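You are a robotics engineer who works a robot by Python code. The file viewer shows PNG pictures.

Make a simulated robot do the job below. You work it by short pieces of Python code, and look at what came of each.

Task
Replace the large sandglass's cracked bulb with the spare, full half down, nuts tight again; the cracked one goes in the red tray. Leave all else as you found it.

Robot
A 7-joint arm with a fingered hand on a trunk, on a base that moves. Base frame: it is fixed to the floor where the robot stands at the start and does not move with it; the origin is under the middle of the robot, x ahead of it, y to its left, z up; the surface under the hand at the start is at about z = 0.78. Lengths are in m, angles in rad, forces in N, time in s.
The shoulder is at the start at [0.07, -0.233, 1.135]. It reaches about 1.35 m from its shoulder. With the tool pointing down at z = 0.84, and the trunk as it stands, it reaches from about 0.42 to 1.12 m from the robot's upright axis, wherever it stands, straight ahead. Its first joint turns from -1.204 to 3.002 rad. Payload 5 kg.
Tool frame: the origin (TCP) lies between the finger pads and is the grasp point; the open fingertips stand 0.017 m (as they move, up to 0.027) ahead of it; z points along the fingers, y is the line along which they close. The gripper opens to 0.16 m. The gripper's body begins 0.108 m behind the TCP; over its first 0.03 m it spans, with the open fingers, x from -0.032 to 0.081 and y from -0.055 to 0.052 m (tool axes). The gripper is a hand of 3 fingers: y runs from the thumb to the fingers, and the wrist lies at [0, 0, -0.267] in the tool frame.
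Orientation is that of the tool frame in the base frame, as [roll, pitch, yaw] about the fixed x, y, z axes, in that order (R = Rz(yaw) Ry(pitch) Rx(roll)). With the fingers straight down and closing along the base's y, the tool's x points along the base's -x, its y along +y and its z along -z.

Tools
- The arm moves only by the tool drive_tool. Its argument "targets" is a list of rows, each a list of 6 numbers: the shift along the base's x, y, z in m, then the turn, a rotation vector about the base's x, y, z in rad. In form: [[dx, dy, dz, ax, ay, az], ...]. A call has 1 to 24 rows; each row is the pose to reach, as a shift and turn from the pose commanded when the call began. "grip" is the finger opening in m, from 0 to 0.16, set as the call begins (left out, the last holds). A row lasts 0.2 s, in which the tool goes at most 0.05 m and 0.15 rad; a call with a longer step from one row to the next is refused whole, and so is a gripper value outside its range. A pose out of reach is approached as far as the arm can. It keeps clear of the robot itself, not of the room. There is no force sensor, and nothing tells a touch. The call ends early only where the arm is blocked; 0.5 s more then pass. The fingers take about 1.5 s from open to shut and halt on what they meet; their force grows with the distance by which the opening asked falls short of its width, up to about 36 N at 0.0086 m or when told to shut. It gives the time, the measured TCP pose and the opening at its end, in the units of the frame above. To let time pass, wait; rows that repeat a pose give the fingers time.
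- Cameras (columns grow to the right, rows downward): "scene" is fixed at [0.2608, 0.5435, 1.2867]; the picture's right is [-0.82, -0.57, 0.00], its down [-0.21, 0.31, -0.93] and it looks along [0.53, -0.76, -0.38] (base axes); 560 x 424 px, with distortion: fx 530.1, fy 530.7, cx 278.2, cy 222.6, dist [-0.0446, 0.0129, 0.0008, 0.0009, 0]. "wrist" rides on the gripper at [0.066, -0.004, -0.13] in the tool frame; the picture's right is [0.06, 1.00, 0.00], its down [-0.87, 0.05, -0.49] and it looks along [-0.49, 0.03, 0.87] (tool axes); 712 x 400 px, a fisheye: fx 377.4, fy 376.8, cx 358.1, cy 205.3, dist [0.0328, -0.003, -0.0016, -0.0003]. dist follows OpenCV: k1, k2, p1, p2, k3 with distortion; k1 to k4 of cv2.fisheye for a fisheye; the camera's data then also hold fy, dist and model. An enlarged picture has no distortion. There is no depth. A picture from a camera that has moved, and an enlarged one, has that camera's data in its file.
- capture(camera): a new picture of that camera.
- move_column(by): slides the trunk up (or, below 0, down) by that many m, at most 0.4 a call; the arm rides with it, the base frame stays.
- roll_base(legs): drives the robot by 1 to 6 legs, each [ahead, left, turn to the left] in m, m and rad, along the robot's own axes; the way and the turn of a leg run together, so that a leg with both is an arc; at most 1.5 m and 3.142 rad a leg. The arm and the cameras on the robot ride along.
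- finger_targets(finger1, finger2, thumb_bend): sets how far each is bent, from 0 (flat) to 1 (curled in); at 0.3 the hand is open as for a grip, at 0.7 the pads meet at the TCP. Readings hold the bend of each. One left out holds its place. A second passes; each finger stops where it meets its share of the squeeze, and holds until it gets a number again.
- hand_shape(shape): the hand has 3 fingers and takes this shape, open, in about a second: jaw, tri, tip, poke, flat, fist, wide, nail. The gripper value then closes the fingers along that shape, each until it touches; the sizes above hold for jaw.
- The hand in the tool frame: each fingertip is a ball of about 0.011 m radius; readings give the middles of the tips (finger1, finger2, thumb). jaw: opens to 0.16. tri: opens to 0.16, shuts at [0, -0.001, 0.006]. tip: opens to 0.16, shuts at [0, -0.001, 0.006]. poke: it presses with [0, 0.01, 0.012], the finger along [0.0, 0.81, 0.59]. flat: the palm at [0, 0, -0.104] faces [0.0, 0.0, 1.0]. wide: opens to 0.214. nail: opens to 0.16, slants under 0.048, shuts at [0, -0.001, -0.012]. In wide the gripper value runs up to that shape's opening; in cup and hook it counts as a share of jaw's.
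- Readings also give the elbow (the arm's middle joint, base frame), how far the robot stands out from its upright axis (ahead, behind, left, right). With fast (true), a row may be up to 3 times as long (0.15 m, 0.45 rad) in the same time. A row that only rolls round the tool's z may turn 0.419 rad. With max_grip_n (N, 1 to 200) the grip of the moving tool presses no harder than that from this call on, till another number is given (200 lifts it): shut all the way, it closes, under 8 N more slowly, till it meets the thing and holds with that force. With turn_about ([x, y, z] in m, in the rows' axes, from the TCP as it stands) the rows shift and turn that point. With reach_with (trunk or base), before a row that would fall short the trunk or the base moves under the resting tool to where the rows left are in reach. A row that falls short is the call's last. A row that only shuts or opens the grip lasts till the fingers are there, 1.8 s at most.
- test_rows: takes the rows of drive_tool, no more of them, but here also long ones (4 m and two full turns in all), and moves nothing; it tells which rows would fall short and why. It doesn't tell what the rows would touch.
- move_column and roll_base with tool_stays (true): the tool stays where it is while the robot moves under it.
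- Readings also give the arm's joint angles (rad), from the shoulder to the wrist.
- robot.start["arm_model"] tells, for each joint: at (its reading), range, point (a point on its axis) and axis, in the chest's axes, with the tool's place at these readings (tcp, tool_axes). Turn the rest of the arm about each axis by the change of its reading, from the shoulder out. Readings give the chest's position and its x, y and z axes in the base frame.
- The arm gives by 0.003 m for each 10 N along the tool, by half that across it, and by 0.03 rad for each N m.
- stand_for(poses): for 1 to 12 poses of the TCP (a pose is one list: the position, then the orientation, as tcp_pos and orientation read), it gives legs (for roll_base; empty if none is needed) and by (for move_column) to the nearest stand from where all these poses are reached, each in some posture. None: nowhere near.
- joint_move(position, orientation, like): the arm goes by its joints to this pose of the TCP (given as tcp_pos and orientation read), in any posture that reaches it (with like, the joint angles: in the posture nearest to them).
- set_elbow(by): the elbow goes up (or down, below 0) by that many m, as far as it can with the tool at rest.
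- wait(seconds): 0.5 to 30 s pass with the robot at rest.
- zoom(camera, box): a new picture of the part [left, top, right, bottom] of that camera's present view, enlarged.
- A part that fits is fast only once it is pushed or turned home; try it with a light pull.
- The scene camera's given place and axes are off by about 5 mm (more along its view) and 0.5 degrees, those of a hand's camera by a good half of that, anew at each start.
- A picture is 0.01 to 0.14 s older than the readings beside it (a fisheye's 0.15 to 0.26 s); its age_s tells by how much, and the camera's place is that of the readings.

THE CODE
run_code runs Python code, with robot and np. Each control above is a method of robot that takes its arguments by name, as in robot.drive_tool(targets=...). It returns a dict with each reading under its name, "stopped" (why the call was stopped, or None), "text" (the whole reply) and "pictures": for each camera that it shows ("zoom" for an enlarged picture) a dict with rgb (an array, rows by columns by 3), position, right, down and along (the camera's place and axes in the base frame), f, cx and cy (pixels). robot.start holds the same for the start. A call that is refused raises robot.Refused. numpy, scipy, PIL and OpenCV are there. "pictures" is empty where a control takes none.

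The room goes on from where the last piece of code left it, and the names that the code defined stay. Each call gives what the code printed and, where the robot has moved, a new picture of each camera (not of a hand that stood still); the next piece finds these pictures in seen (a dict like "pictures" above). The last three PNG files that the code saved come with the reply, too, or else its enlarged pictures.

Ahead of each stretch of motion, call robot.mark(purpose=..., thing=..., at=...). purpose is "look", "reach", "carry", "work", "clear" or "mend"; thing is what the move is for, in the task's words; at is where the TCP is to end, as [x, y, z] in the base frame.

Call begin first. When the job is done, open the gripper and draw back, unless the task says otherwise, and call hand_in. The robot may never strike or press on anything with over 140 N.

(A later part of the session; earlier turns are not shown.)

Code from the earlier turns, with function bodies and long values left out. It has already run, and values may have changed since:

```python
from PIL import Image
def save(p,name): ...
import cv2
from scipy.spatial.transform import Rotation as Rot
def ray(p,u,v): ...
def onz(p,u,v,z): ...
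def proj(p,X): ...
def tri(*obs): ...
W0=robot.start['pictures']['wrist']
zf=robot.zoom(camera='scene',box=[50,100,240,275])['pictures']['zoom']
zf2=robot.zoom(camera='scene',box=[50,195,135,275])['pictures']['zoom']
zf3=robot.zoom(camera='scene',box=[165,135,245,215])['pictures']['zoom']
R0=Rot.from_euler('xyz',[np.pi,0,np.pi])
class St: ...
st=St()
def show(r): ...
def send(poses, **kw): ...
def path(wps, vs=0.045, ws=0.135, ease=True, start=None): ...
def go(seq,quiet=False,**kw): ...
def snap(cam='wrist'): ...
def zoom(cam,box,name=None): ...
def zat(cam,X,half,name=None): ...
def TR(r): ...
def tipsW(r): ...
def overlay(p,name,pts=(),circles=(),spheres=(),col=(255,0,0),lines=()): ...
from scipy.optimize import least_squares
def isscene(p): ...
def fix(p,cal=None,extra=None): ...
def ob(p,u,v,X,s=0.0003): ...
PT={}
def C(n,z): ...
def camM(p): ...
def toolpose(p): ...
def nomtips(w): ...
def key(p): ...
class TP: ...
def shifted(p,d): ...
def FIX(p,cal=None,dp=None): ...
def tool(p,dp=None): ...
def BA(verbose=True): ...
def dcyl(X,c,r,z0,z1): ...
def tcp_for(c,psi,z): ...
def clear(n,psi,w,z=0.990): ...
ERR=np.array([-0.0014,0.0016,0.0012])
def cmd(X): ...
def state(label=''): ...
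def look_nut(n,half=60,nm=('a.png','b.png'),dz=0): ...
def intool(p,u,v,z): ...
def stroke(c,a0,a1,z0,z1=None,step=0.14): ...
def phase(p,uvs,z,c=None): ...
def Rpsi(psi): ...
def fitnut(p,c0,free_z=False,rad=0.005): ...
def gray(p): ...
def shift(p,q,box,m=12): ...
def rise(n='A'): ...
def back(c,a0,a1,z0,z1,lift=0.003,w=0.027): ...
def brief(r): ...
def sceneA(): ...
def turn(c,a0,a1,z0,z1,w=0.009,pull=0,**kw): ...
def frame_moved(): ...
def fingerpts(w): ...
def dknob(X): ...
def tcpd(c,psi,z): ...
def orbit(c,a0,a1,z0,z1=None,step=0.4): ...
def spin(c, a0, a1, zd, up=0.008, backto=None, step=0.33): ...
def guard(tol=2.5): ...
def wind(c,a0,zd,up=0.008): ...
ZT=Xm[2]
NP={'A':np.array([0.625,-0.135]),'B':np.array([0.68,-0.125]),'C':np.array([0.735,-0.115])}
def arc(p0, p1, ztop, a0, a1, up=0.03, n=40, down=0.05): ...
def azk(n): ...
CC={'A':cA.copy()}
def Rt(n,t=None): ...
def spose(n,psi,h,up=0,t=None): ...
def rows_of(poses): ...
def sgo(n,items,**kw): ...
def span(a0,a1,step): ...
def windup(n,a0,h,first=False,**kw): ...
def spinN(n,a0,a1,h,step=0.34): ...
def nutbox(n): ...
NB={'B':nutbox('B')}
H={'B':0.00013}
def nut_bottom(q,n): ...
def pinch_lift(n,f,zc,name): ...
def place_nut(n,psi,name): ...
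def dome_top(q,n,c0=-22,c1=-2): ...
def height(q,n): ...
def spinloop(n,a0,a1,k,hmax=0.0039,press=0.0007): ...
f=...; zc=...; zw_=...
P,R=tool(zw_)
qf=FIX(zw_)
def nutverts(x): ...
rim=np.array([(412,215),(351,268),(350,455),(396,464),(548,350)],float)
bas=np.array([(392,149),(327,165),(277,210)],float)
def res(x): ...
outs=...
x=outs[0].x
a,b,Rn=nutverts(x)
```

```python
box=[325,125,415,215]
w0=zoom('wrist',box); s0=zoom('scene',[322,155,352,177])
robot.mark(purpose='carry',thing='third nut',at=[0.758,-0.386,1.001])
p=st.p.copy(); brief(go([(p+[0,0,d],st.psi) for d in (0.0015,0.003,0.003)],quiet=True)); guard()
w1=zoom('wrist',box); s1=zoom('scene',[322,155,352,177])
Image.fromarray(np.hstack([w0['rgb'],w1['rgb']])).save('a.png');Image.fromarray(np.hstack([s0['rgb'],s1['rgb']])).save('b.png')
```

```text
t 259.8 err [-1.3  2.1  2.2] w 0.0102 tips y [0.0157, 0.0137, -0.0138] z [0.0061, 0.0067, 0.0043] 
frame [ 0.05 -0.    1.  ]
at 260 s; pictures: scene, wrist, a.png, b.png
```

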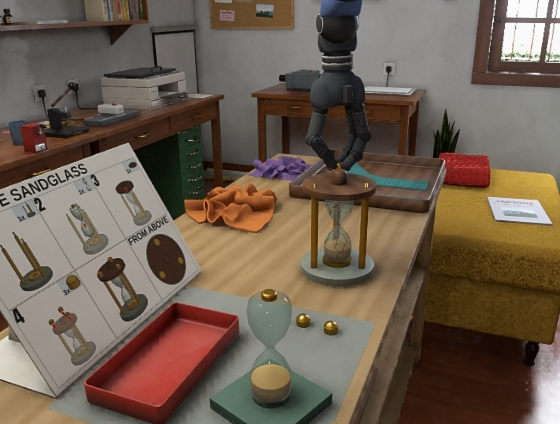

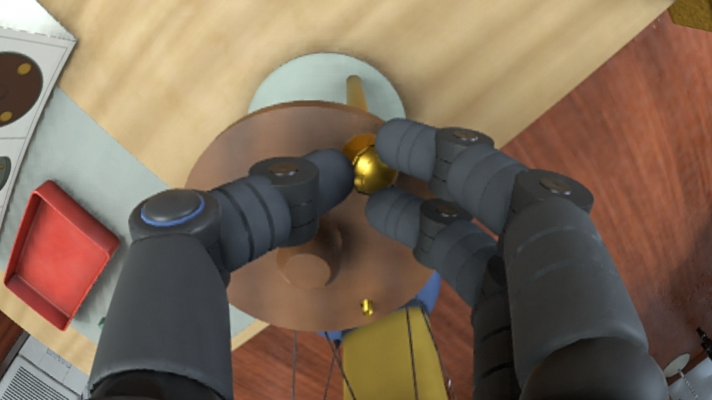

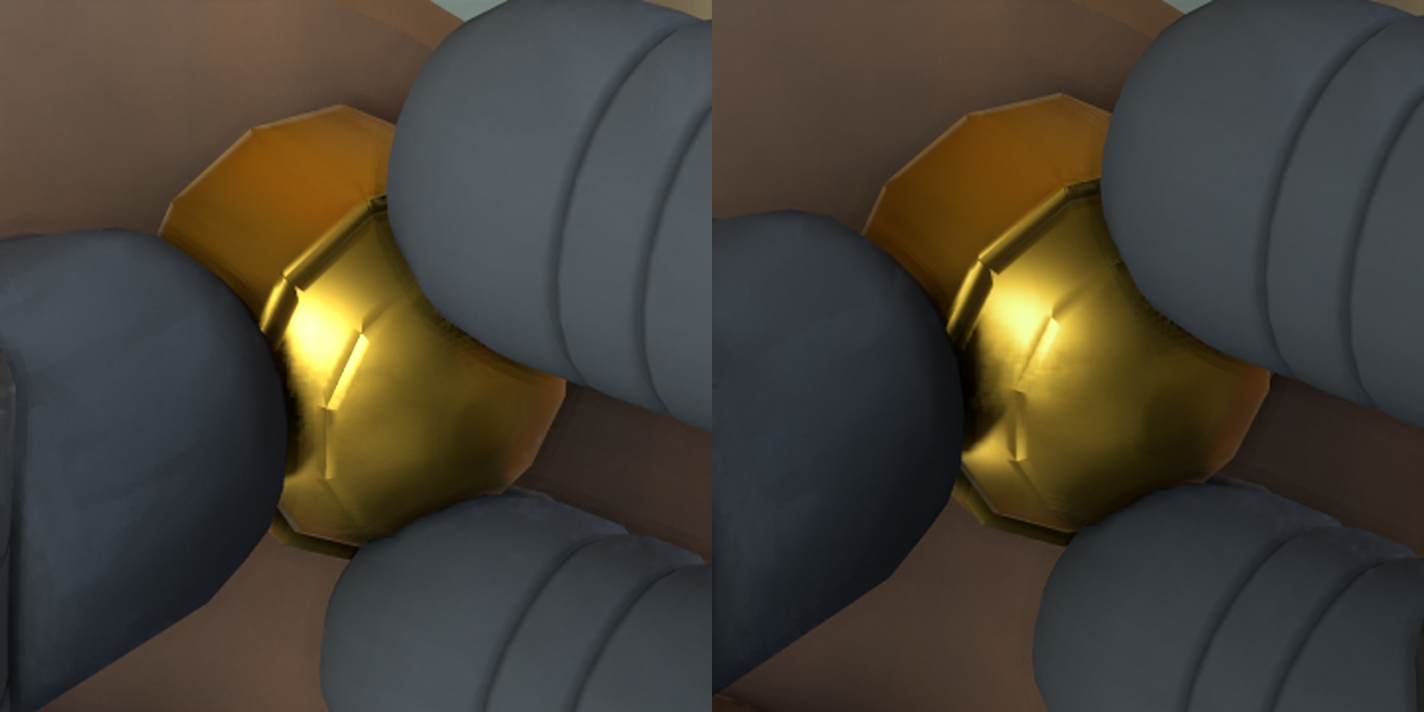

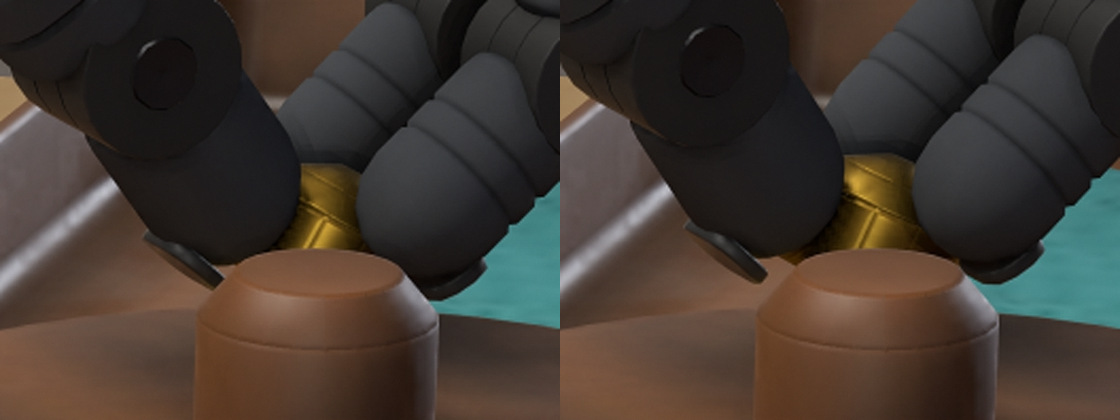

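```python
robot.mark(purpose='mend',thing='third nut (set it back on its stud)',at=[0.758,-0.386,0.993])
p=st.p.copy(); brief(go([(p+[0,0,-0.003],st.psi),(p+[0,0,-0.004],st.psi)],quiet=True))
p=st.p.copy(); brief(go([(p,st.psi),(p+[0,0,-0.002],st.psi),(p+[0,0,-0.0035],st.psi),(p+[0,0,-0.0035],st.psi)],quiet=True,grip=0.028)); guard()
zw_=zat('wrist',PT['C'],70,'a.png'); f=fitnut(zw_,PT['C'],rad=0.004); print(f,st.p)
s1=zoom('scene',[322,155,352,177],'b.png')
```

```text
t 260.6 err [-1.9  1.4  4.8] w 0.0101 tips y [0.0169, 0.0156, -0.0165] z [0.0076, 0.0061, 0.0055] 
  t 262.0 err [-1.5  2.5  3.2] w 0.0269 tips y [0.0251, 0.024, -0.0265] z [0.0069, 0.006, 0.0048] 
frame [ 0.05 -0.    1.  ] 
{'c': array([ 0.7578, -0.3877,  0.9875]), 'ph': 18.9, 'score': 0.39, 't': array([-0.0001,  0.0019,  0.0065])} [ 0.7598 -0.3867  0.9908]
at 262 s; pictures: scene, wrist, a.png, b.png
```

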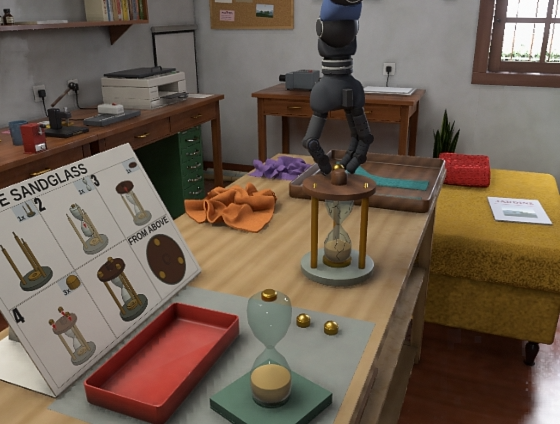

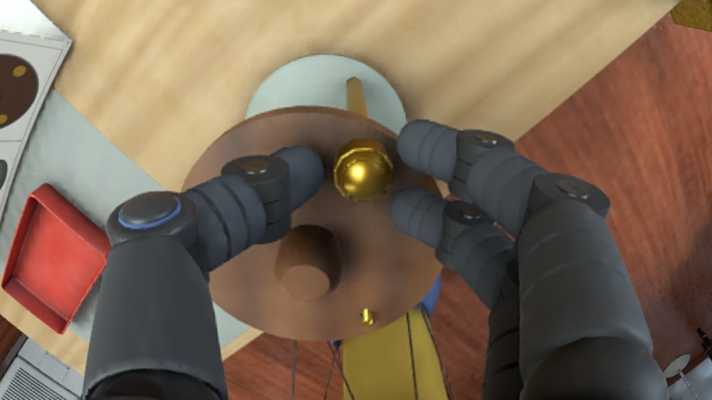

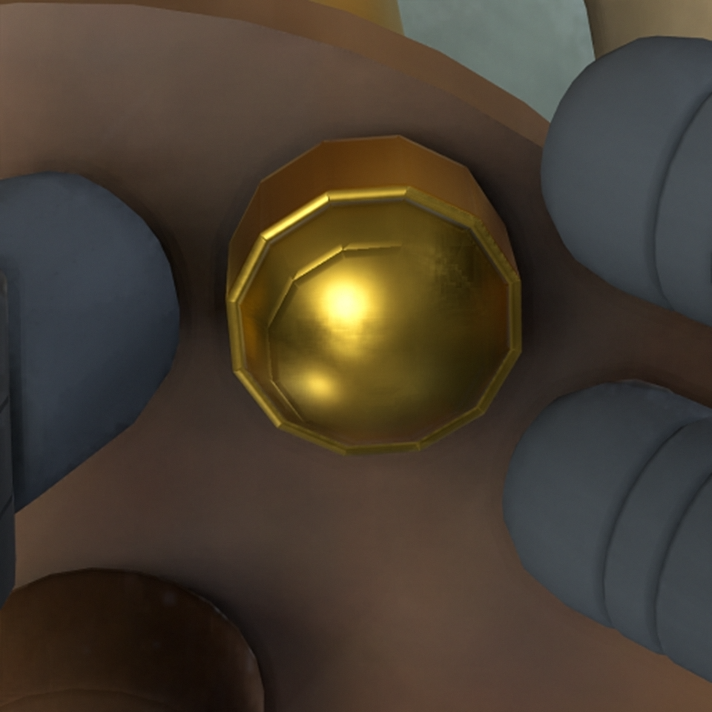

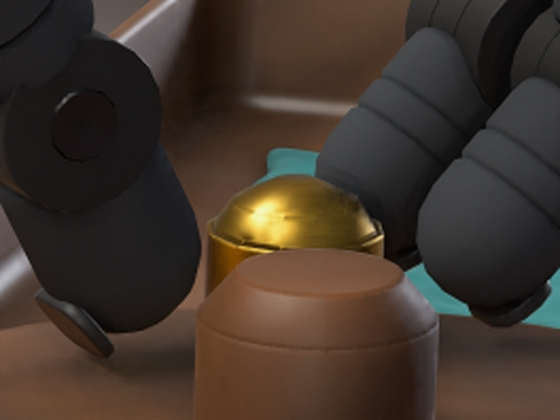

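```python
q=zoom('scene',NB['C']); print('h',height(q,'C'))
cn=st.p+st.R.apply(f['t']); c=cn.copy(); a=st.psi; zc=0.9882
s=(tcp_for(c,a,zc),a)
robot.mark(purpose='reach',thing='third nut',at=[0.758,-0.386,0.991])
brief(go([s],quiet=True))
brief(go([s,s],quiet=True,grip=0.0115))
robot.mark(purpose='carry',thing='third nut',at=[0.758,-0.386,0.997])
seq=stroke(c,a,a+0.28,zc,zc+0.002)+[(tcp_for(c,a+0.4,zc+0.005),a+0.4)]*2
brief(go(seq,quiet=True)); guard()
zw_=zat('wrist',PT['C'],70,'a.png'); f=fitnut(zw_,PT['C']+[0,0,0.005],rad=0.004); print(f,st.p)
s1=zoom('scene',[322,155,352,177],'b.png')
```

```text
h 0.004059999999999999
  t 262.5 err [-1.3  1.   2.9] w 0.0269 tips y [0.0251, 0.024, -0.0265] z [0.0069, 0.006, 0.0048] 
  t 264.0 err [-1.2  1.3  1.2] w 0.0143 tips y [0.0148, 0.0158, -0.0181] z [0.0065, 0.0052, 0.0041] 
  t 265.3 err [-0.3  0.3  1.3] w 0.0133 tips y [0.0158, 0.0167, -0.0181] z [0.0056, 0.006, 0.0041] 
frame [ 0.05 -0.    1.  ] 
{'c': array([ 0.7583, -0.3872,  0.9925]), 'ph': 10.9, 'score': 0.35, 't': array([0.0005, 0.0032, 0.0024])} [ 0.7589 -0.3863  0.9932]
at 265 s; pictures: scene, wrist, a.png, b.png
```

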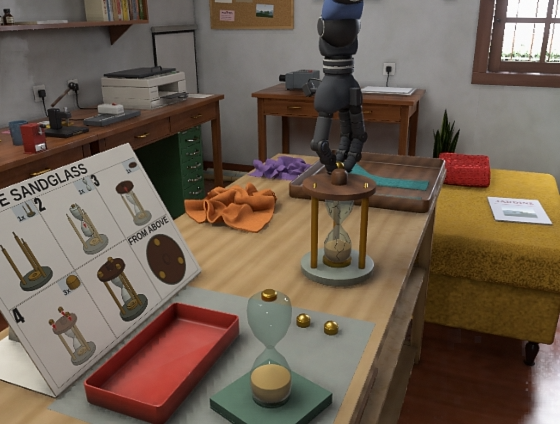

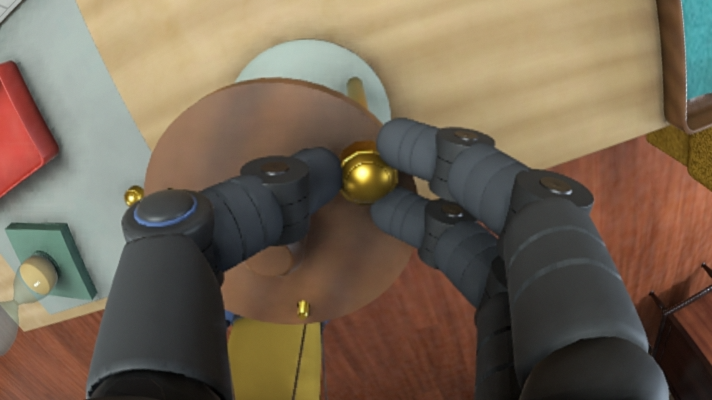

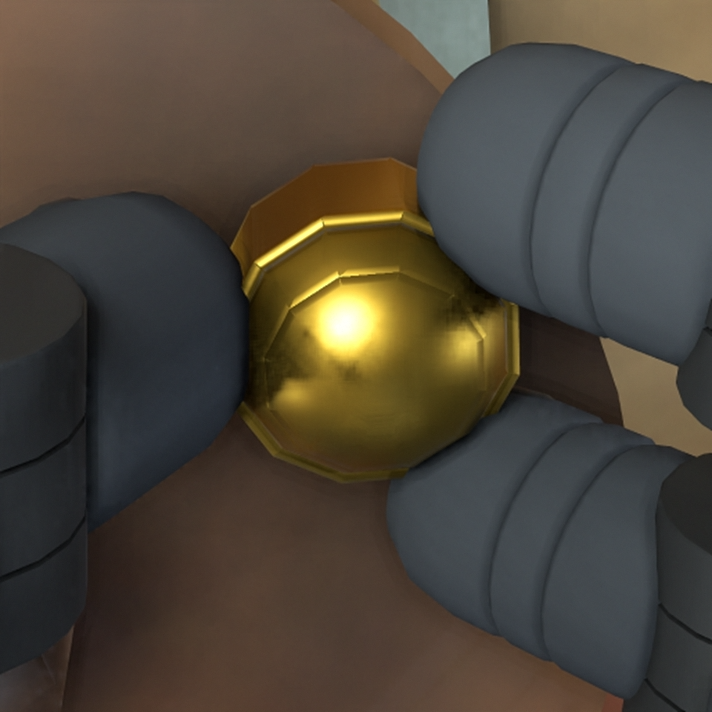

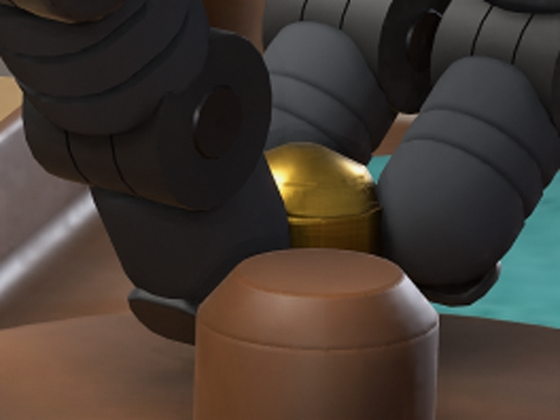

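```python
place_nut('C',np.pi,'third nut')
brief(go([(st.p+[0,0,0.0003],st.psi),(st.p+[0,0,0.0008],st.psi)],quiet=True,grip=0.03))
Kc=(PT['A']+PT['B']+PT['C'])/3
psiP=float(np.arctan2(*(PT['C']-Kc)[:2][::-1])+np.pi); print(psiP)
robot.mark(purpose='reach',thing='top plate',at=[float(Kc[0]),float(Kc[1]),0.992])
tg=tcp_for(Kc,psiP,1.028)-ERR
brief(go([(st.p+[0,0,0.015],st.psi),(st.p+[0,0,0.05],st.psi)],quiet=True))
wp=[(np.array([0.735,-0.125,0.95]),3.0),(np.array([0.733,-0.19,1.035]),2.6),(np.array([0.73,-0.31,1.045]),psiP),(tg,psiP)]
seq=path(wp,ease=False); seq.append(seq[-1])
r=go(seq,grip=0.046); guard()
VP=state()
zp_=zat('wrist',C(Kc,0.975),150,'a.png')
q=zat('scene',np.r_[NP['B'],ZT+0.01],50,'b.png')
```

```text
t 269.4 err [-1.5  2.5  2.1] w 0.0132 tips y [0.0158, 0.0167, -0.018] z [0.0056, 0.006, 0.0049] 
  t 270.5 err [-1.9  2.7  3.2] w 0.0131 tips y [0.0158, 0.0167, -0.018] z [0.0056, 0.006, 0.0049] 
  t 272.1 err [0.2 2.5 1.3] w 0.0323 tips y [0.0257, 0.0247, -0.0292] z [0.007, 0.006, 0.0057] 
2.1312207068675333
  t 273.0 err [0.5 0.8 2.2] w 0.0303 tips y [0.0257, 0.0247, -0.0276] z [0.007, 0.006, 0.0044] 
t 275.5 tcp [0.7308, -0.3367, 1.033] err mm [-0.7  2.7  6.2] rot err [0.006 0.002 0.001] psi 2.131 w 0.0453 stop None
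   j [2.44, 0.702, -2.328, 1.824, -1.325, 0.585, -1.196] tips [[0.0147, 0.0329, 0.0066], [-0.0148, 0.0333, 0.0059], [0.0, -0.035, 0.0047]]
frame [0.05 0.   1.  ] 
 pose [ 0.7315 -0.3367  1.0322] err mm [-0.1  2.8  5.4] rot [0.0057 0.0011 0.0024]
at 276 s; pictures: scene, wrist, a.png, b.png
```

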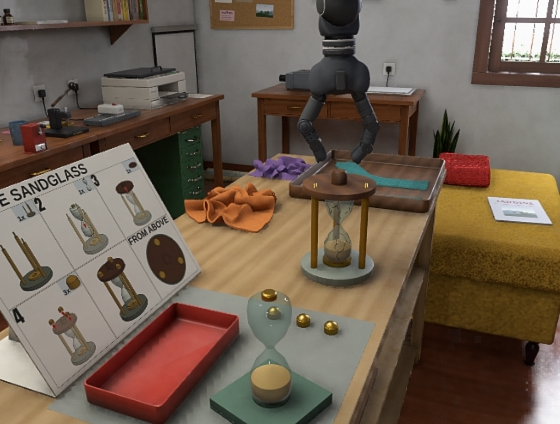

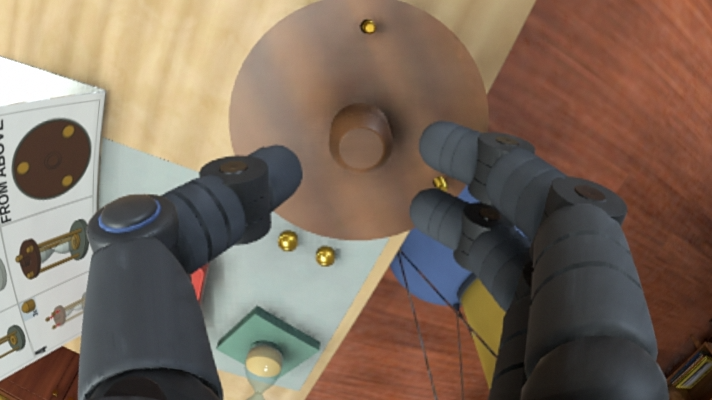

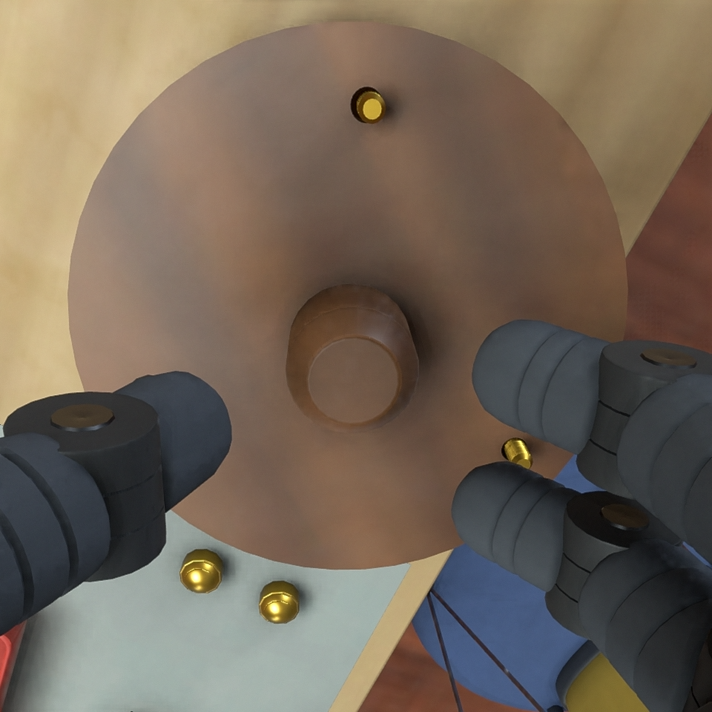

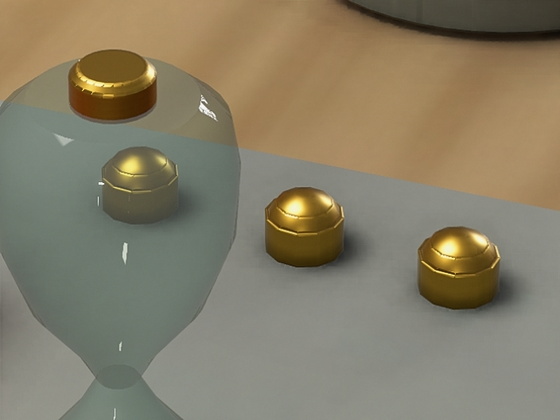

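```python
zst=zoom('scene',[300,155,388,221],'c.png')
tK,XK=intool(zp_,353,381,0.998); print(tK,XK); print('stud C',intool(zp_,371,106,0.982),'hole',intool(zp_,368,105,0.972),'A',intool(zp_,520,458,0.982))
cK=st.p+st.R.apply(tK); print(cK)
# the arm stands 4 mm high here; its usual offset is about 2 mm
zc=0.9905
seq=[(tcp_for(cK,psiP,z),psiP) for z in (1.012,0.998,zc,zc)]
brief(go(seq,quiet=True)); guard()
zp2=zat('wrist',C(Kc,0.975),150,'a.png'); V=state()
q=zoom('scene',[300,155,388,221],'b.png')
```

```text
[0.001  0.0011 0.0343] [ 0.7302 -0.3384  0.998 ]
stud C (array([0.0572, 0.0014, 0.05  ]), array([ 0.7595, -0.3863,  0.982 ])) hole (array([0.0569, 0.001 , 0.06  ]), array([ 0.7594, -0.3859,  0.972 ])) A (array([-0.0249,  0.048 ,  0.0517]), array([ 0.6763, -0.3417,  0.982 ]))
[ 0.7303 -0.3414  0.9926]
  t 276.6 err [-2.2  1.8  2.8] w 0.0453 tips y [0.0329, 0.0333, -0.035] z [0.0066, 0.0059, 0.0047] 
frame [0.05 0.   1.  ] 
 pose [ 0.7311 -0.3382  0.9934] err mm [-1.   2.1  2.9] rot [0.0026 0.0007 0.0015]
at 277 s; pictures: scene, wrist, c.png, a.png, b.png
```

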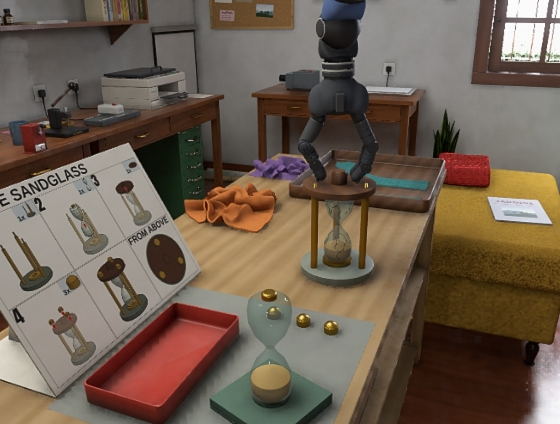

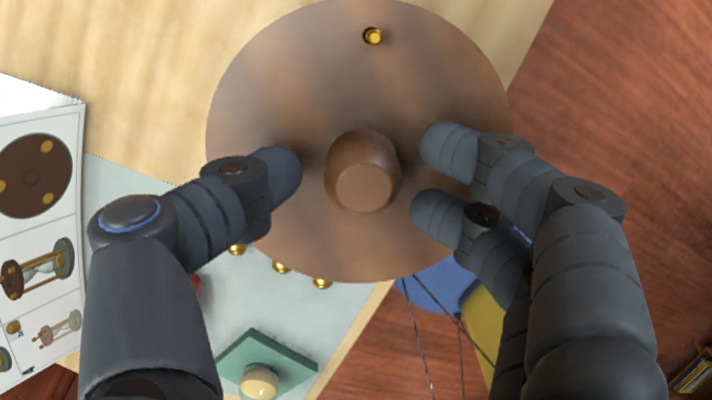

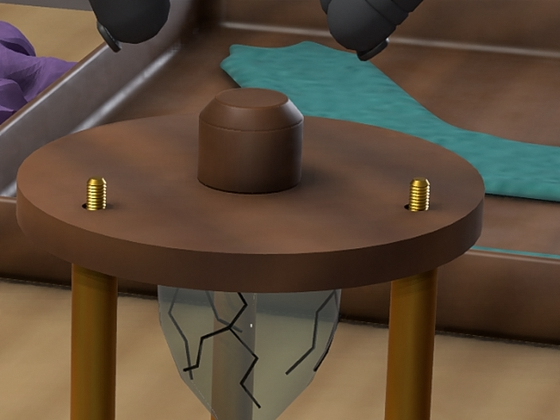

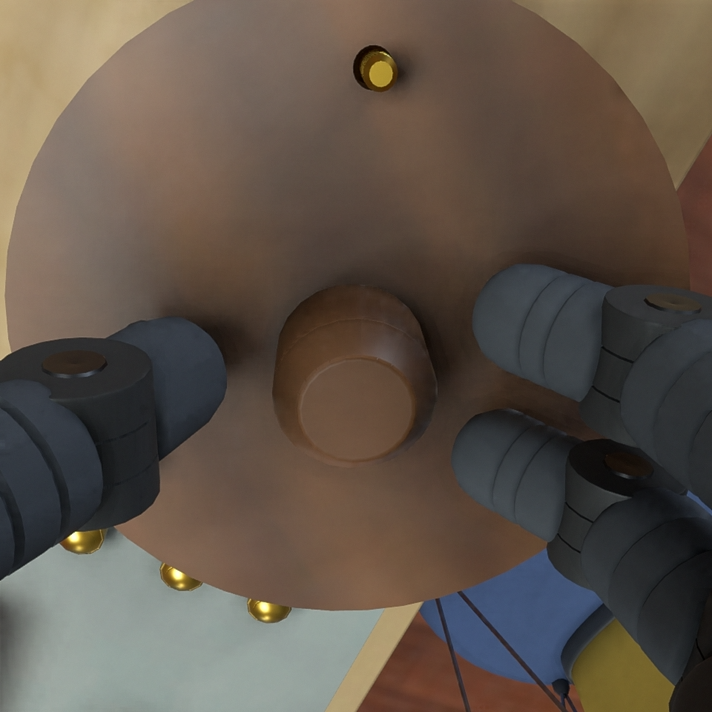

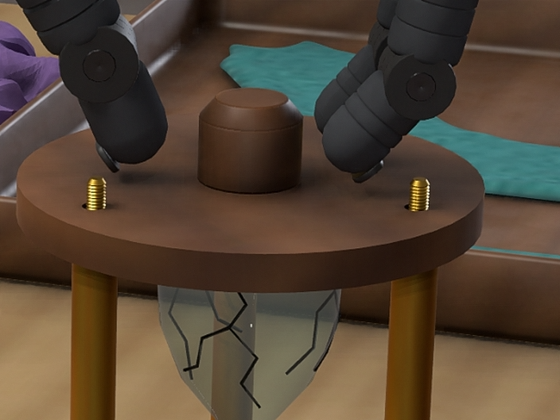

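```python
tK,XK=intool(zp2,357,408,0.998); print(tK,XK, intool(zp2,380,73,0.982))
cn=st.p+st.R.apply(tK); cK=0.7*cn+0.3*cK; zc=0.9892
s=(tcp_for(cK,psiP,zc),psiP)
brief(go([s],quiet=True)); brief(go([s,s],quiet=True,grip=0.019)); guard()
PLATE_SEAT=(st.p.copy(),psiP)
zp3=zat('wrist',C(Kc,0.975),150)
robot.mark(purpose='carry',thing='top plate',at=[float(cK[0]),float(cK[1]),1.03])
brief(go([(s[0]+[0,0,d],psiP) for d in (0.003,0.007,0.011)],quiet=True)); guard()
zp4=zat('wrist',C(Kc,0.985),150,'a.png')
q=zoom('scene',[300,155,388,221],'b.png')
```

```text
[ 0.0001  0.0021 -0.0045] [ 0.7294 -0.3393  0.998 ] (array([0.055 , 0.0024, 0.0114]), array([ 0.758 , -0.3862,  0.982 ]))
  t 277.0 err [0.4 0.8 2.5] w 0.0453 tips y [0.0329, 0.0333, -0.035] z [0.0066, 0.0059, 0.0047] 
  t 278.3 err [0.1 0.7 2.3] w 0.0238 tips y [0.0194, 0.0217, -0.0219] z [0.0069, 0.0065, 0.0034] 
frame [ 0.03 -0.01  1.  ] 
  t 279.4 err [0.  1.9 2.8] w 0.023 tips y [0.0194, 0.0217, -0.0219] z [0.0069, 0.0065, 0.0034] 
frame [0.05 0.   1.  ]
at 279 s; pictures: scene, wrist, a.png, b.png
```

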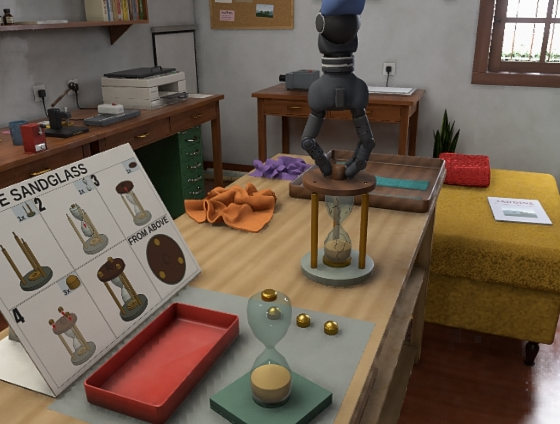

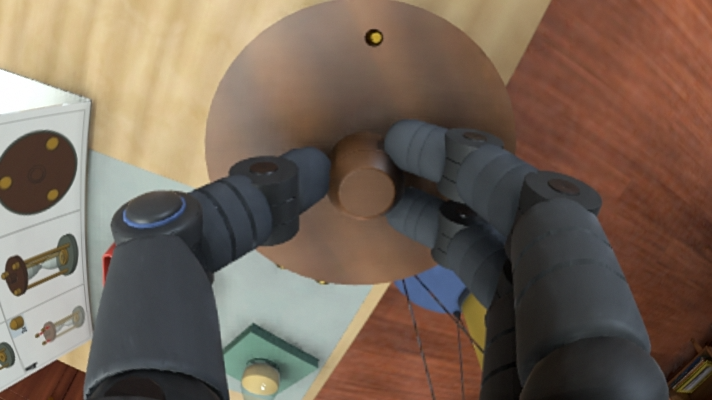

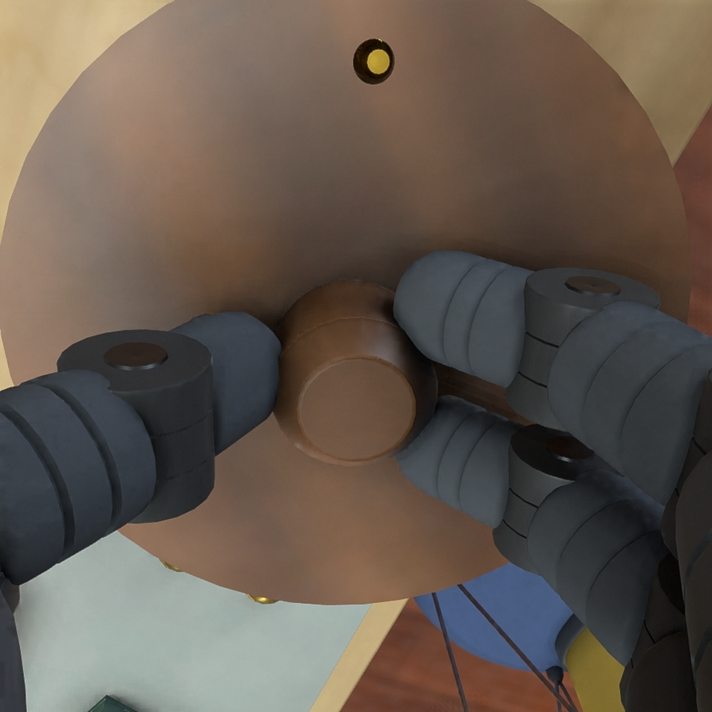

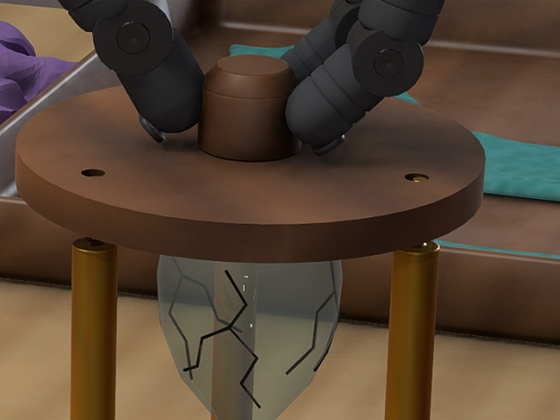

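```python
s0p=PLATE_SEAT[0]
brief(go([(s0p+[0,0,d],psiP) for d in (0.017,0.025,0.037,0.05)],quiet=True)); guard()
zb1=zoom('scene',[300,165,388,231],'a.png')
PP=np.array([0.79,-0.55])
print(robot.test_rows(targets=rows_of([(np.r_[PP,1.04],Rpsi(psiP)),(np.r_[PP,0.81],Rpsi(psiP))]))['text'])
zb2=zoom('scene',[275,165,405,290],'b.png')
```

```text
t 280.7 err [0.9 2.3 2.8] w 0.0233 tips y [0.0194, 0.0217, -0.0219] z [0.0069, 0.0065, 0.0034] 
frame [0.05 0.01 0.99] 
every row is in reach
fingertips at the last pose, as now bent (base frame): [[0.781, -0.571, 0.806], [0.762, -0.548, 0.806], [0.808, -0.537, 0.807]]
at 281 s; pictures: scene, wrist, a.png, b.png
```

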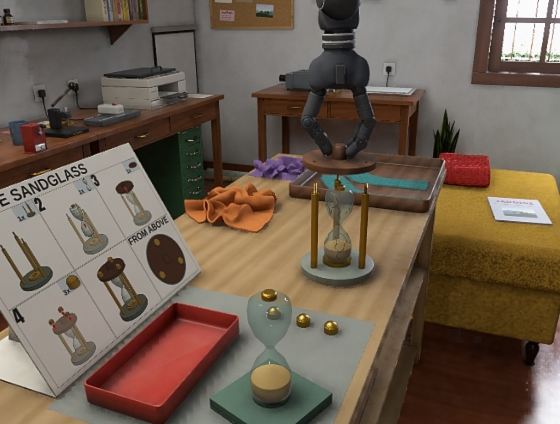

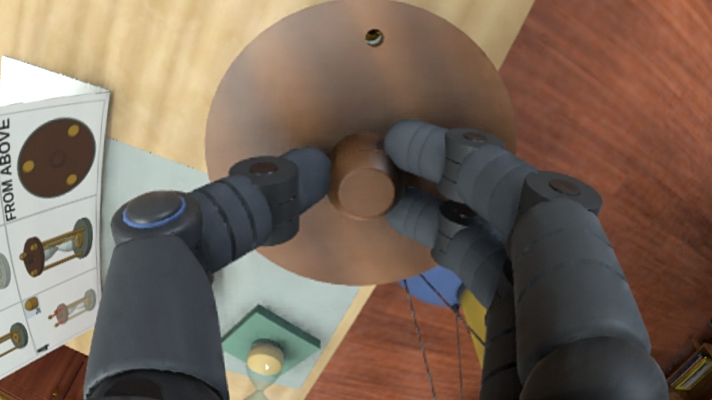

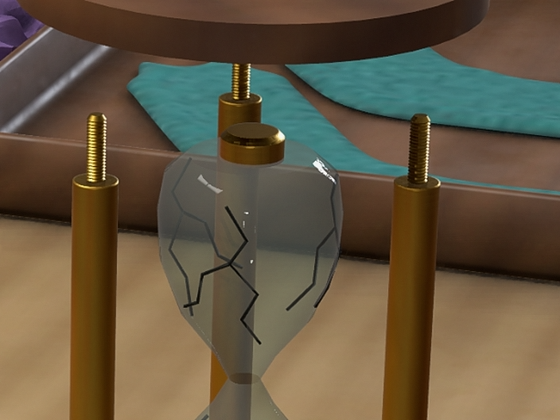

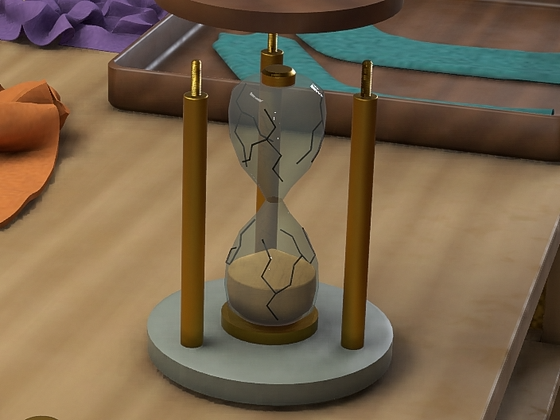

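```python
def zon(p,u,v,xy):
    o,d=ray(FIX(p),u,v); s=((np.array(xy)[:2]-o[:2])@d[:2])/(d[:2]@d[:2]); X=o+s*d
    side=np.cross(np.r_[d[:2],0]/np.linalg.norm(d[:2]),[0,0,1]); return round(X[2],4),round((X-np.r_[xy[:2],X[2]])@side,4)
print(Kc)
for n,uv in dict(stubtop=(252,132),stubL=(221,140),stubR=(285,140),stubbase=(252,155),wideL=(159,200),wideR=(343,200),L2=(161,245),R2=(341,245),L3=(178,305),R3=(319,305),neck=(244,378)).items(): print(n,zon(zb1,*uv,Kc))
for n,uv,k in [('tipB',(97,116),'B'),('shB',(95,181),'B'),('shBL',(72,181),'B'),('tipA',(421,116),'A'),('shA',(417,182),'A'),('shC',(239,100),'C')]: print(n,zon(zb1,*uv,PT[k]))
for n,uv in dict(ringtopL=(221,314),ringbotL=(221,329),bulbL=(224,285),bulbR=(319,285),basetopL=(147,333),basetopR=(393,333)).items(): print(n,zon(zb2,*uv,Kc))
print('spare',PT['S'])
for n,uv in dict(top=(271,48),stubbase=(271,65),wideL=(208,100),wideR=(336,100),neck=(273,203),lowL=(217,295),lowR=(335,295),ringL=(223,335),ringbotL=(223,348)).items(): print(n,zon(zc_ if False else ZC,*uv,PT['S']) if 'ZC' in globals() else '')
ZC=zoom('scene',[200,275,345,424],'a.png')
for n,uv in dict(top=(271,48),stubbase=(271,63),wideL=(208,100),wideR=(336,100),neck=(273,203),lowL=(217,295),lowR=(335,295),ringL=(223,333),ringbotL=(223,346)).items(): print(n,zon(ZC,*uv,PT['S']))
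```

```text
[ 0.7283 -0.339   0.9874]
stubtop (np.float64(0.966), np.float64(0.0014))
stubL (np.float64(0.9631), np.float64(-0.0081))
stubR (np.float64(0.9638), np.float64(0.0116))
stubbase (np.float64(0.9585), np.float64(0.0017))
wideL (np.float64(0.9429), np.float64(-0.0267))
wideR (np.float64(0.9451), np.float64(0.0303))
L2 (np.float64(0.928), np.float64(-0.0256))
R2 (np.float64(0.9302), np.float64(0.0304))
L3 (np.float64(0.9079), np.float64(-0.0197))
R3 (np.float64(0.9098), np.float64(0.0246))
neck (np.float64(0.8838), np.float64(0.002))
tipB (np.float64(0.9797), np.float64(0.0011))
shB (np.float64(0.959), np.float64(0.0009))
shBL (np.float64(0.9589), np.float64(-0.0061))
tipA (np.float64(0.9804), np.float64(0.0009))
shA (np.float64(0.9596), np.float64(0.0009))
shC (np.float64(0.9589), np.float64(0.0011))
ringtopL (np.float64(0.806), np.float64(-0.0279))
ringbotL (np.float64(0.7956), np.float64(-0.0276))
bulbL (np.float64(0.8259), np.float64(-0.0265))
bulbR (np.float64(0.8289), np.float64(0.0315))
basetopL (np.float64(0.7927), np.float64(-0.0736))
basetopR (np.float64(0.8012), np.float64(0.078))
spare [0.6042 0.0729 0.9589]
top 
stubbase 
wideL 
wideR 
neck 
lowL 
lowR 
ringL 
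ringbotL 
top (np.float64(0.9583), np.float64(-0.0001))
stubbase (np.float64(0.9506), np.float64(-0.0001))
wideL (np.float64(0.9327), np.float64(-0.029))
wideR (np.float64(0.9317), np.float64(0.0293))
neck (np.float64(0.8754), np.float64(0.0))
lowL (np.float64(0.8241), np.float64(-0.0275))
lowR (np.float64(0.823), np.float64(0.0294))
ringL (np.float64(0.8012), np.float64(-0.0252))
ringbotL (np.float64(0.7933), np.float64(-0.0253))
at 281 s; pictures: a.png
```

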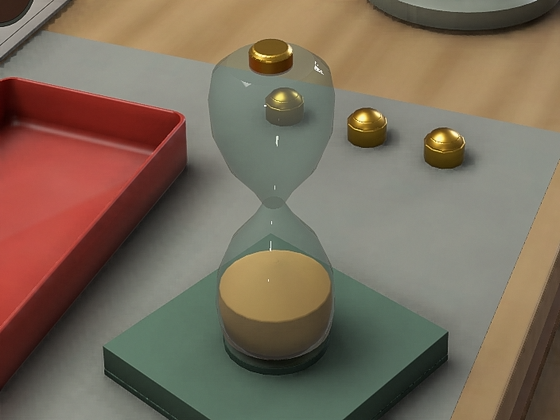

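```python
robot.mark(purpose='carry',thing='top plate',at=[*map(float,PP),0.811])
tg=tcp_for(PP,psiP,0.822)
seq=path(arc(st.p,tg,1.05,psiP,psiP)[3:],vs=0.04)+[(tg-[0,0,0.006],psiP)]
print(np.round([s[0] for s in seq],3))
r=go(seq); guard()
e=np.clip(r['tcp_pos'][2]-st.p[2],0.0,0.006); dz=0.8095-e-st.p[2]
brief(go([(st.p+[0,0,dz*0.7],psiP),(st.p+[0,0,dz],psiP),(st.p+[0,0,dz],psiP)],quiet=True))
V=state(); zq=zat('wrist',np.r_[PP,0.795],150,'a.png'); zat('scene',np.r_[PP,0.80],50,'b.png');
```

```text
[[ 0.737 -0.356  1.048]
 [ 0.747 -0.394  1.05 ]
 [ 0.758 -0.431  1.05 ]
 [ 0.769 -0.468  1.05 ]
 [ 0.779 -0.505  1.049]
 [ 0.789 -0.538  1.033]
 [ 0.792 -0.549  0.997]
 [ 0.792 -0.549  0.958]
 [ 0.792 -0.549  0.919]
 [ 0.792 -0.549  0.88 ]
 [ 0.792 -0.549  0.841]
 [ 0.792 -0.549  0.822]
 [ 0.792 -0.549  0.816]]
t 283.6 tcp [0.7902, -0.547, 0.8173] err mm [-1.6  1.9  1.3] rot err [ 0.005 -0.001  0.001] psi 2.131 w 0.0238 stop None
   j [2.105, 0.911, -2.339, 1.55, -1.276, 0.321, -1.574] tips [[0.0151, 0.0194, 0.0069], [-0.0147, 0.0217, 0.0065], [0.0, -0.0219, 0.0034]]
frame [0.05 0.01 0.98] 
  t 284.4 err [-1.2  2.   4.6] w 0.0237 tips y [0.0194, 0.0217, -0.0219] z [0.0069, 0.0065, 0.0034] 
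 pose [ 0.7914 -0.5474  0.8116] err mm [-0.4  1.5  3.4] rot [0.005  0.0001 0.0006]
at 284 s; pictures: scene, wrist, a.png, b.png
```

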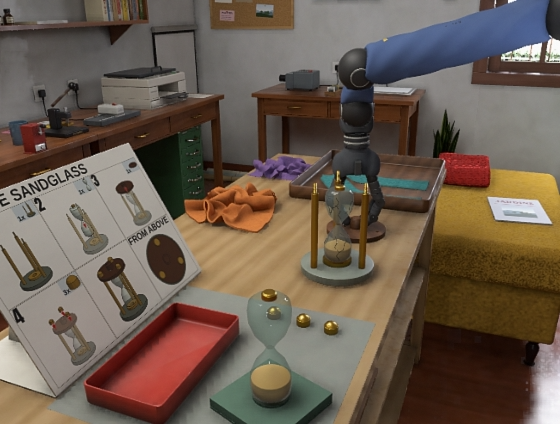

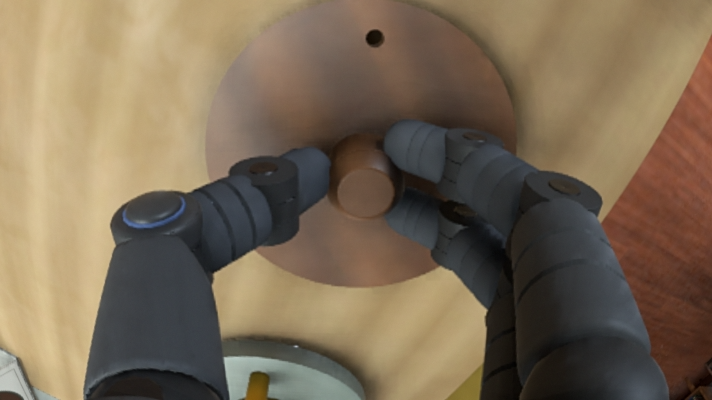

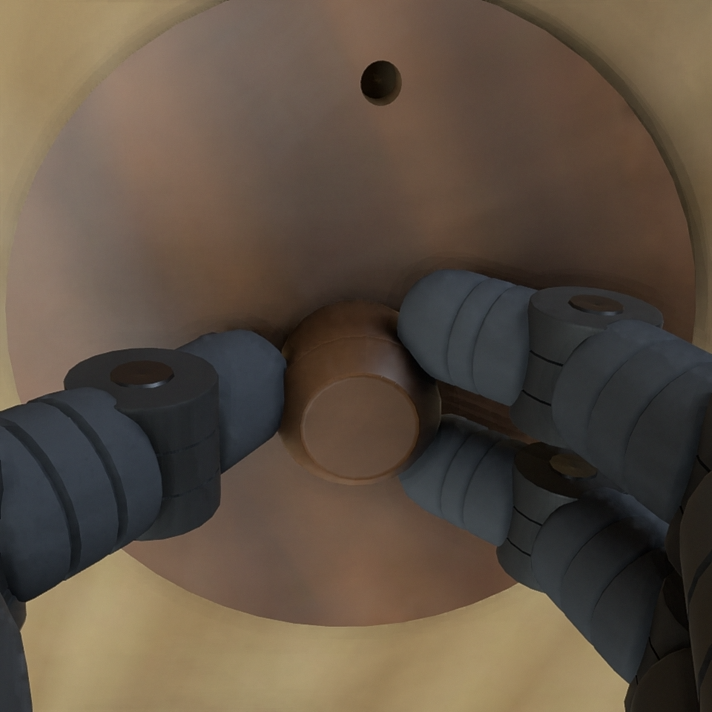

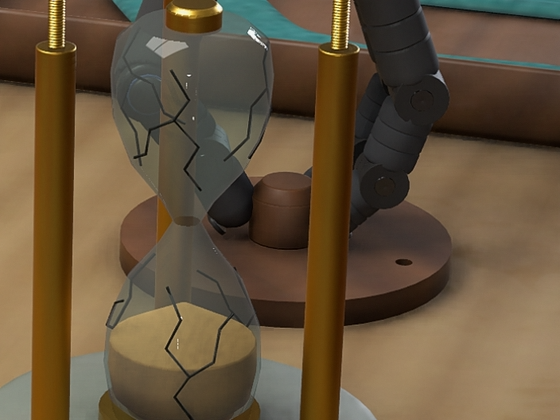

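```python
PLATE_REST=(st.p.copy(),psiP)
def onplane(p,u,v,P,R,x):
    o,d=ray(FIX(p),u,v); o=R.inv().apply(o-P); d=R.inv().apply(d); return o+d*(x-o[0])/d[0]
P,R=tool(W0)
print('f dist',onplane(zf2,365,175,P,R,0.0265),'f mid',onplane(zf,217,207,P,R,0.0285),'f base',onplane(zf,245,60,P,R,0.015))
print('t dist',onplane(zf3,354,229,P,R,0.013),'t mid',onplane(zf3,303,82,P,R,0.015),'t base',onplane(zf,355,35,P,R,0.0))
print('wrist: f dist',onplane(W0,594,157,P,R,0.0265),'mid',onplane(W0,629,204,P,R,0.0285),'t dist',onplane(W0,128,165,P,R,0.013),'mid',onplane(W0,109,218,P,R,0.015))
zt_=zoom('scene',[70,290,250,424],'a.png')
Image.fromarray(cv2.resize(W0['rgb'][80:240,160:390],None,fx=4,fy=4,interpolation=cv2.INTER_CUBIC)).save('b.png')
```

```text
f dist [ 0.0265  0.0855 -0.0176] f mid [ 0.0285  0.0707 -0.0546] f base [ 0.015   0.0386 -0.1037]
t dist [ 0.013  -0.0855 -0.0189] t mid [ 0.015  -0.0691 -0.0561] t base [ 0.     -0.0361 -0.1007]
wrist: f dist [ 0.0265  0.0845 -0.0198] mid [ 0.0285  0.0703 -0.0601] t dist [ 0.013  -0.0859 -0.0204] mid [ 0.015  -0.0686 -0.0591]
at 284 s; pictures: a.png, b.png
```

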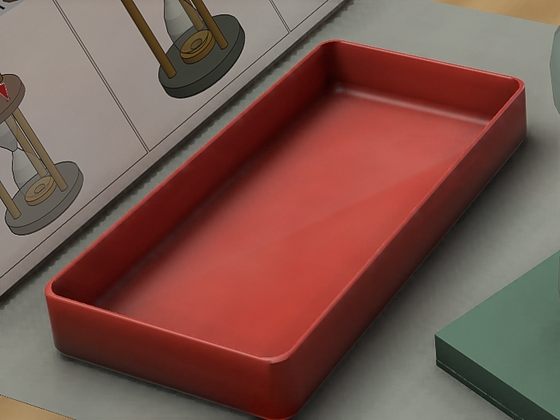

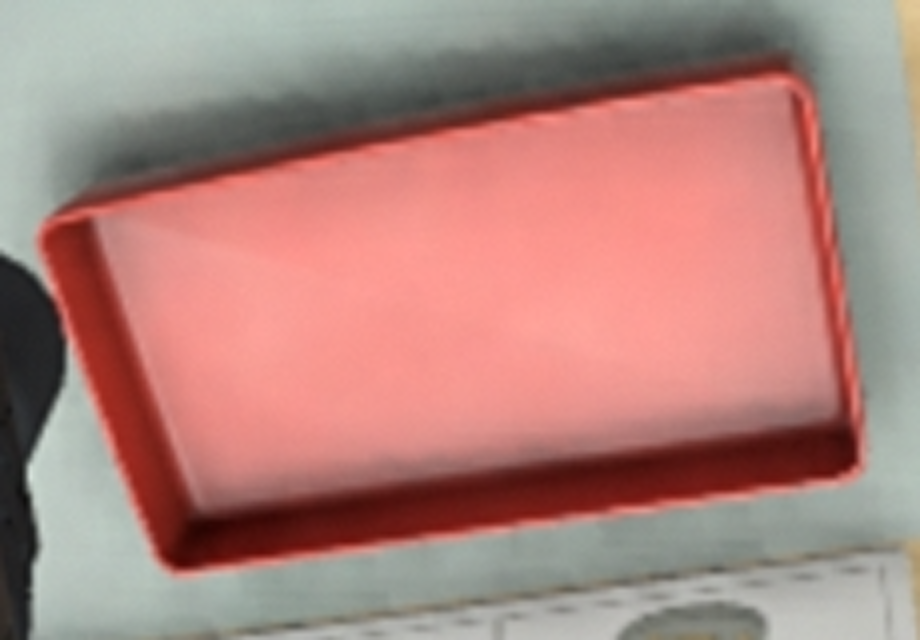

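```python
E={'near':([(300,347),(400,222),(510,95)],[(90,211),(420,130),(760,73)]),'py':([(60,296),(160,329),(250,356)],[(813,110),(835,270),(858,440)]),'far':([(60,275),(190,158),(310,49)],[(200,571),(520,526),(830,482)]),'my':([(345,42),(430,61),(510,78)],[(50,260),(100,395),(155,545)])}
qs,qw=FIX(zt_),FIX(W0)
def res(x):
    cx,cy,a,hw,hl,z=x; ex=np.array([np.cos(a),np.sin(a)]); ey=np.array([-ex[1],ex[0]]); out=[]
    for k,(s_,w_) in E.items():
        for X in [onz(qs,u,v,z) for u,v in s_]+[onz(qw,160+(u+.5)/4-.5,80+(v+.5)/4-.5,z) for u,v in w_]:
            d=X[:2]-[cx,cy]; out.append({'near':d@ex+hw,'far':d@ex-hw,'py':d@ey-hl,'my':d@ey+hl}[k])
    return np.array(out)*1000
s=least_squares(res,[0.78,0.09,0.22,0.06,0.115,0.81],x_scale=0.01); TRAY=s.x; print(TRAY,np.abs(s.fun).max())
def handpts(w,palm=True):
    N=nomtips(w); out=[]; f=(w-0.04)/0.12
    for i,t in enumerate(N):
        if i<2: J=np.array([t[0],0.0487+f*0.0363,-0.0127-f*0.006]); M=np.array([t[0],0.063+f*0.0075,-0.0533-f*0.003]); Bs=np.array([t[0],0.038,-0.104]); hw,rr=0.012,0.012
        else: J=np.array([0,-0.0413-f*0.0443,-0.0184-f*0.001]); M=np.array([0,-0.063-f*0.006,-0.0538-f*0.003]); Bs=np.array([0,-0.036,-0.102]); hw,rr=0.013,0.013
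        for g in np.linspace(0,1,8): out+= [(t+(J-t)*g,0.011),(J+(M-J)*g,0.012),(M+(Bs-M)*g,0.0145)]
        for Q,h_,r_ in ((J,hw,rr),(M,hw+0.002,rr+0.003)):
            for ph in np.linspace(0,2*np.pi,16,endpoint=False):
                for x in np.linspace(-h_,h_,5): out.append((Q+[x,r_*np.cos(ph),r_*np.sin(ph)],0))
        ax=(t-J)/np.linalg.norm(t-J); nb=np.array([0,ax[2],-ax[1]])*(1 if i<2 else -1)
        out.append((t+nb*0.009+ax*0.004,0.005))
    if palm:
        for x in np.linspace(-0.035,0.035,6):
            for y in np.linspace(-0.055,0.055,8):
                for z in (-0.104,-0.13,-0.167): out.append((np.array([x,y,z]),0))
        out.append((np.array([0.07,-0.004,-0.135]),0.025))
    return np.array([o[0] for o in out]),np.array([o[1] for o in out])
def dposts(X):
    return np.min([np.minimum(dcyl(X,PT[n],0.007,0.79,0.96),dcyl(X,PT[n],0.003,0.79,0.981)) for n in 'ABC'],0)
def Rlean(psi,th):   # hand leans toward its own -x side (camera on top) by th
    return Rot.from_rotvec([0,0,psi])*R0*Rot.from_rotvec([0,th,0])
print(Rlean(np.pi,0.9).apply([0,0,1]))
azA=np.arctan2(*(PT['A']-Kc)[:2][::-1])%(2*np.pi); print(azA)
def gpose(c,z,psi,th,s=0.0,yc=0.001):
    R=Rlean(psi,th); fw=R.apply([0,0,1]); fw=np.r_[fw[:2]/np.linalg.norm(fw[:2]),0]
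    return np.r_[c[:2],z]+fw*s-R.apply([0,yc,0.0055]),R
for th in (0.5,0.7,0.9):
    for dp in (0,0.06,0.12,-0.06,-0.12):
        p,R=gpose(Kc,0.938,azA+dp,th); o=[]
        for w in (0.052,0.072):
            X,rr=handpts(w); o.append(round((dposts(p+R.apply(X))-rr).min()*1000,1))
        print(th,dp,o)
```

```text
[0.787  0.0859 0.2264 0.0641 0.1188 0.8118] 2.3470551375231743
[ 0.7833 -0.     -0.6216]
3.1831464689937605
0.5 0 [np.float64(0.8), np.float64(-3.4)]
0.5 0.06 [np.float64(-2.5), np.float64(-5.8)]
0.5 0.12 [np.float64(-3.1), np.float64(-7.9)]
0.5 -0.06 [np.float64(2.4), np.float64(-0.7)]
0.5 -0.12 [np.float64(3.9), np.float64(2.0)]
0.7 0 [np.float64(1.1), np.float64(-1.8)]
0.7 0.06 [np.float64(0.2), np.float64(-4.3)]
0.7 0.12 [np.float64(-0.4), np.float64(-7.1)]
0.7 -0.06 [np.float64(2.7), np.float64(0.9)]
0.7 -0.12 [np.float64(4.6), np.float64(3.6)]
0.9 0 [np.float64(1.8), np.float64(0.2)]
0.9 0.06 [np.float64(0.7), np.float64(-2.9)]
0.9 0.12 [np.float64(0.2), np.float64(-6.1)]
0.9 -0.06 [np.float64(3.4), np.float64(2.9)]
0.9 -0.12 [np.float64(5.4), np.float64(4.7)]
at 284 s; pictures: none, as the robot has not moved
```

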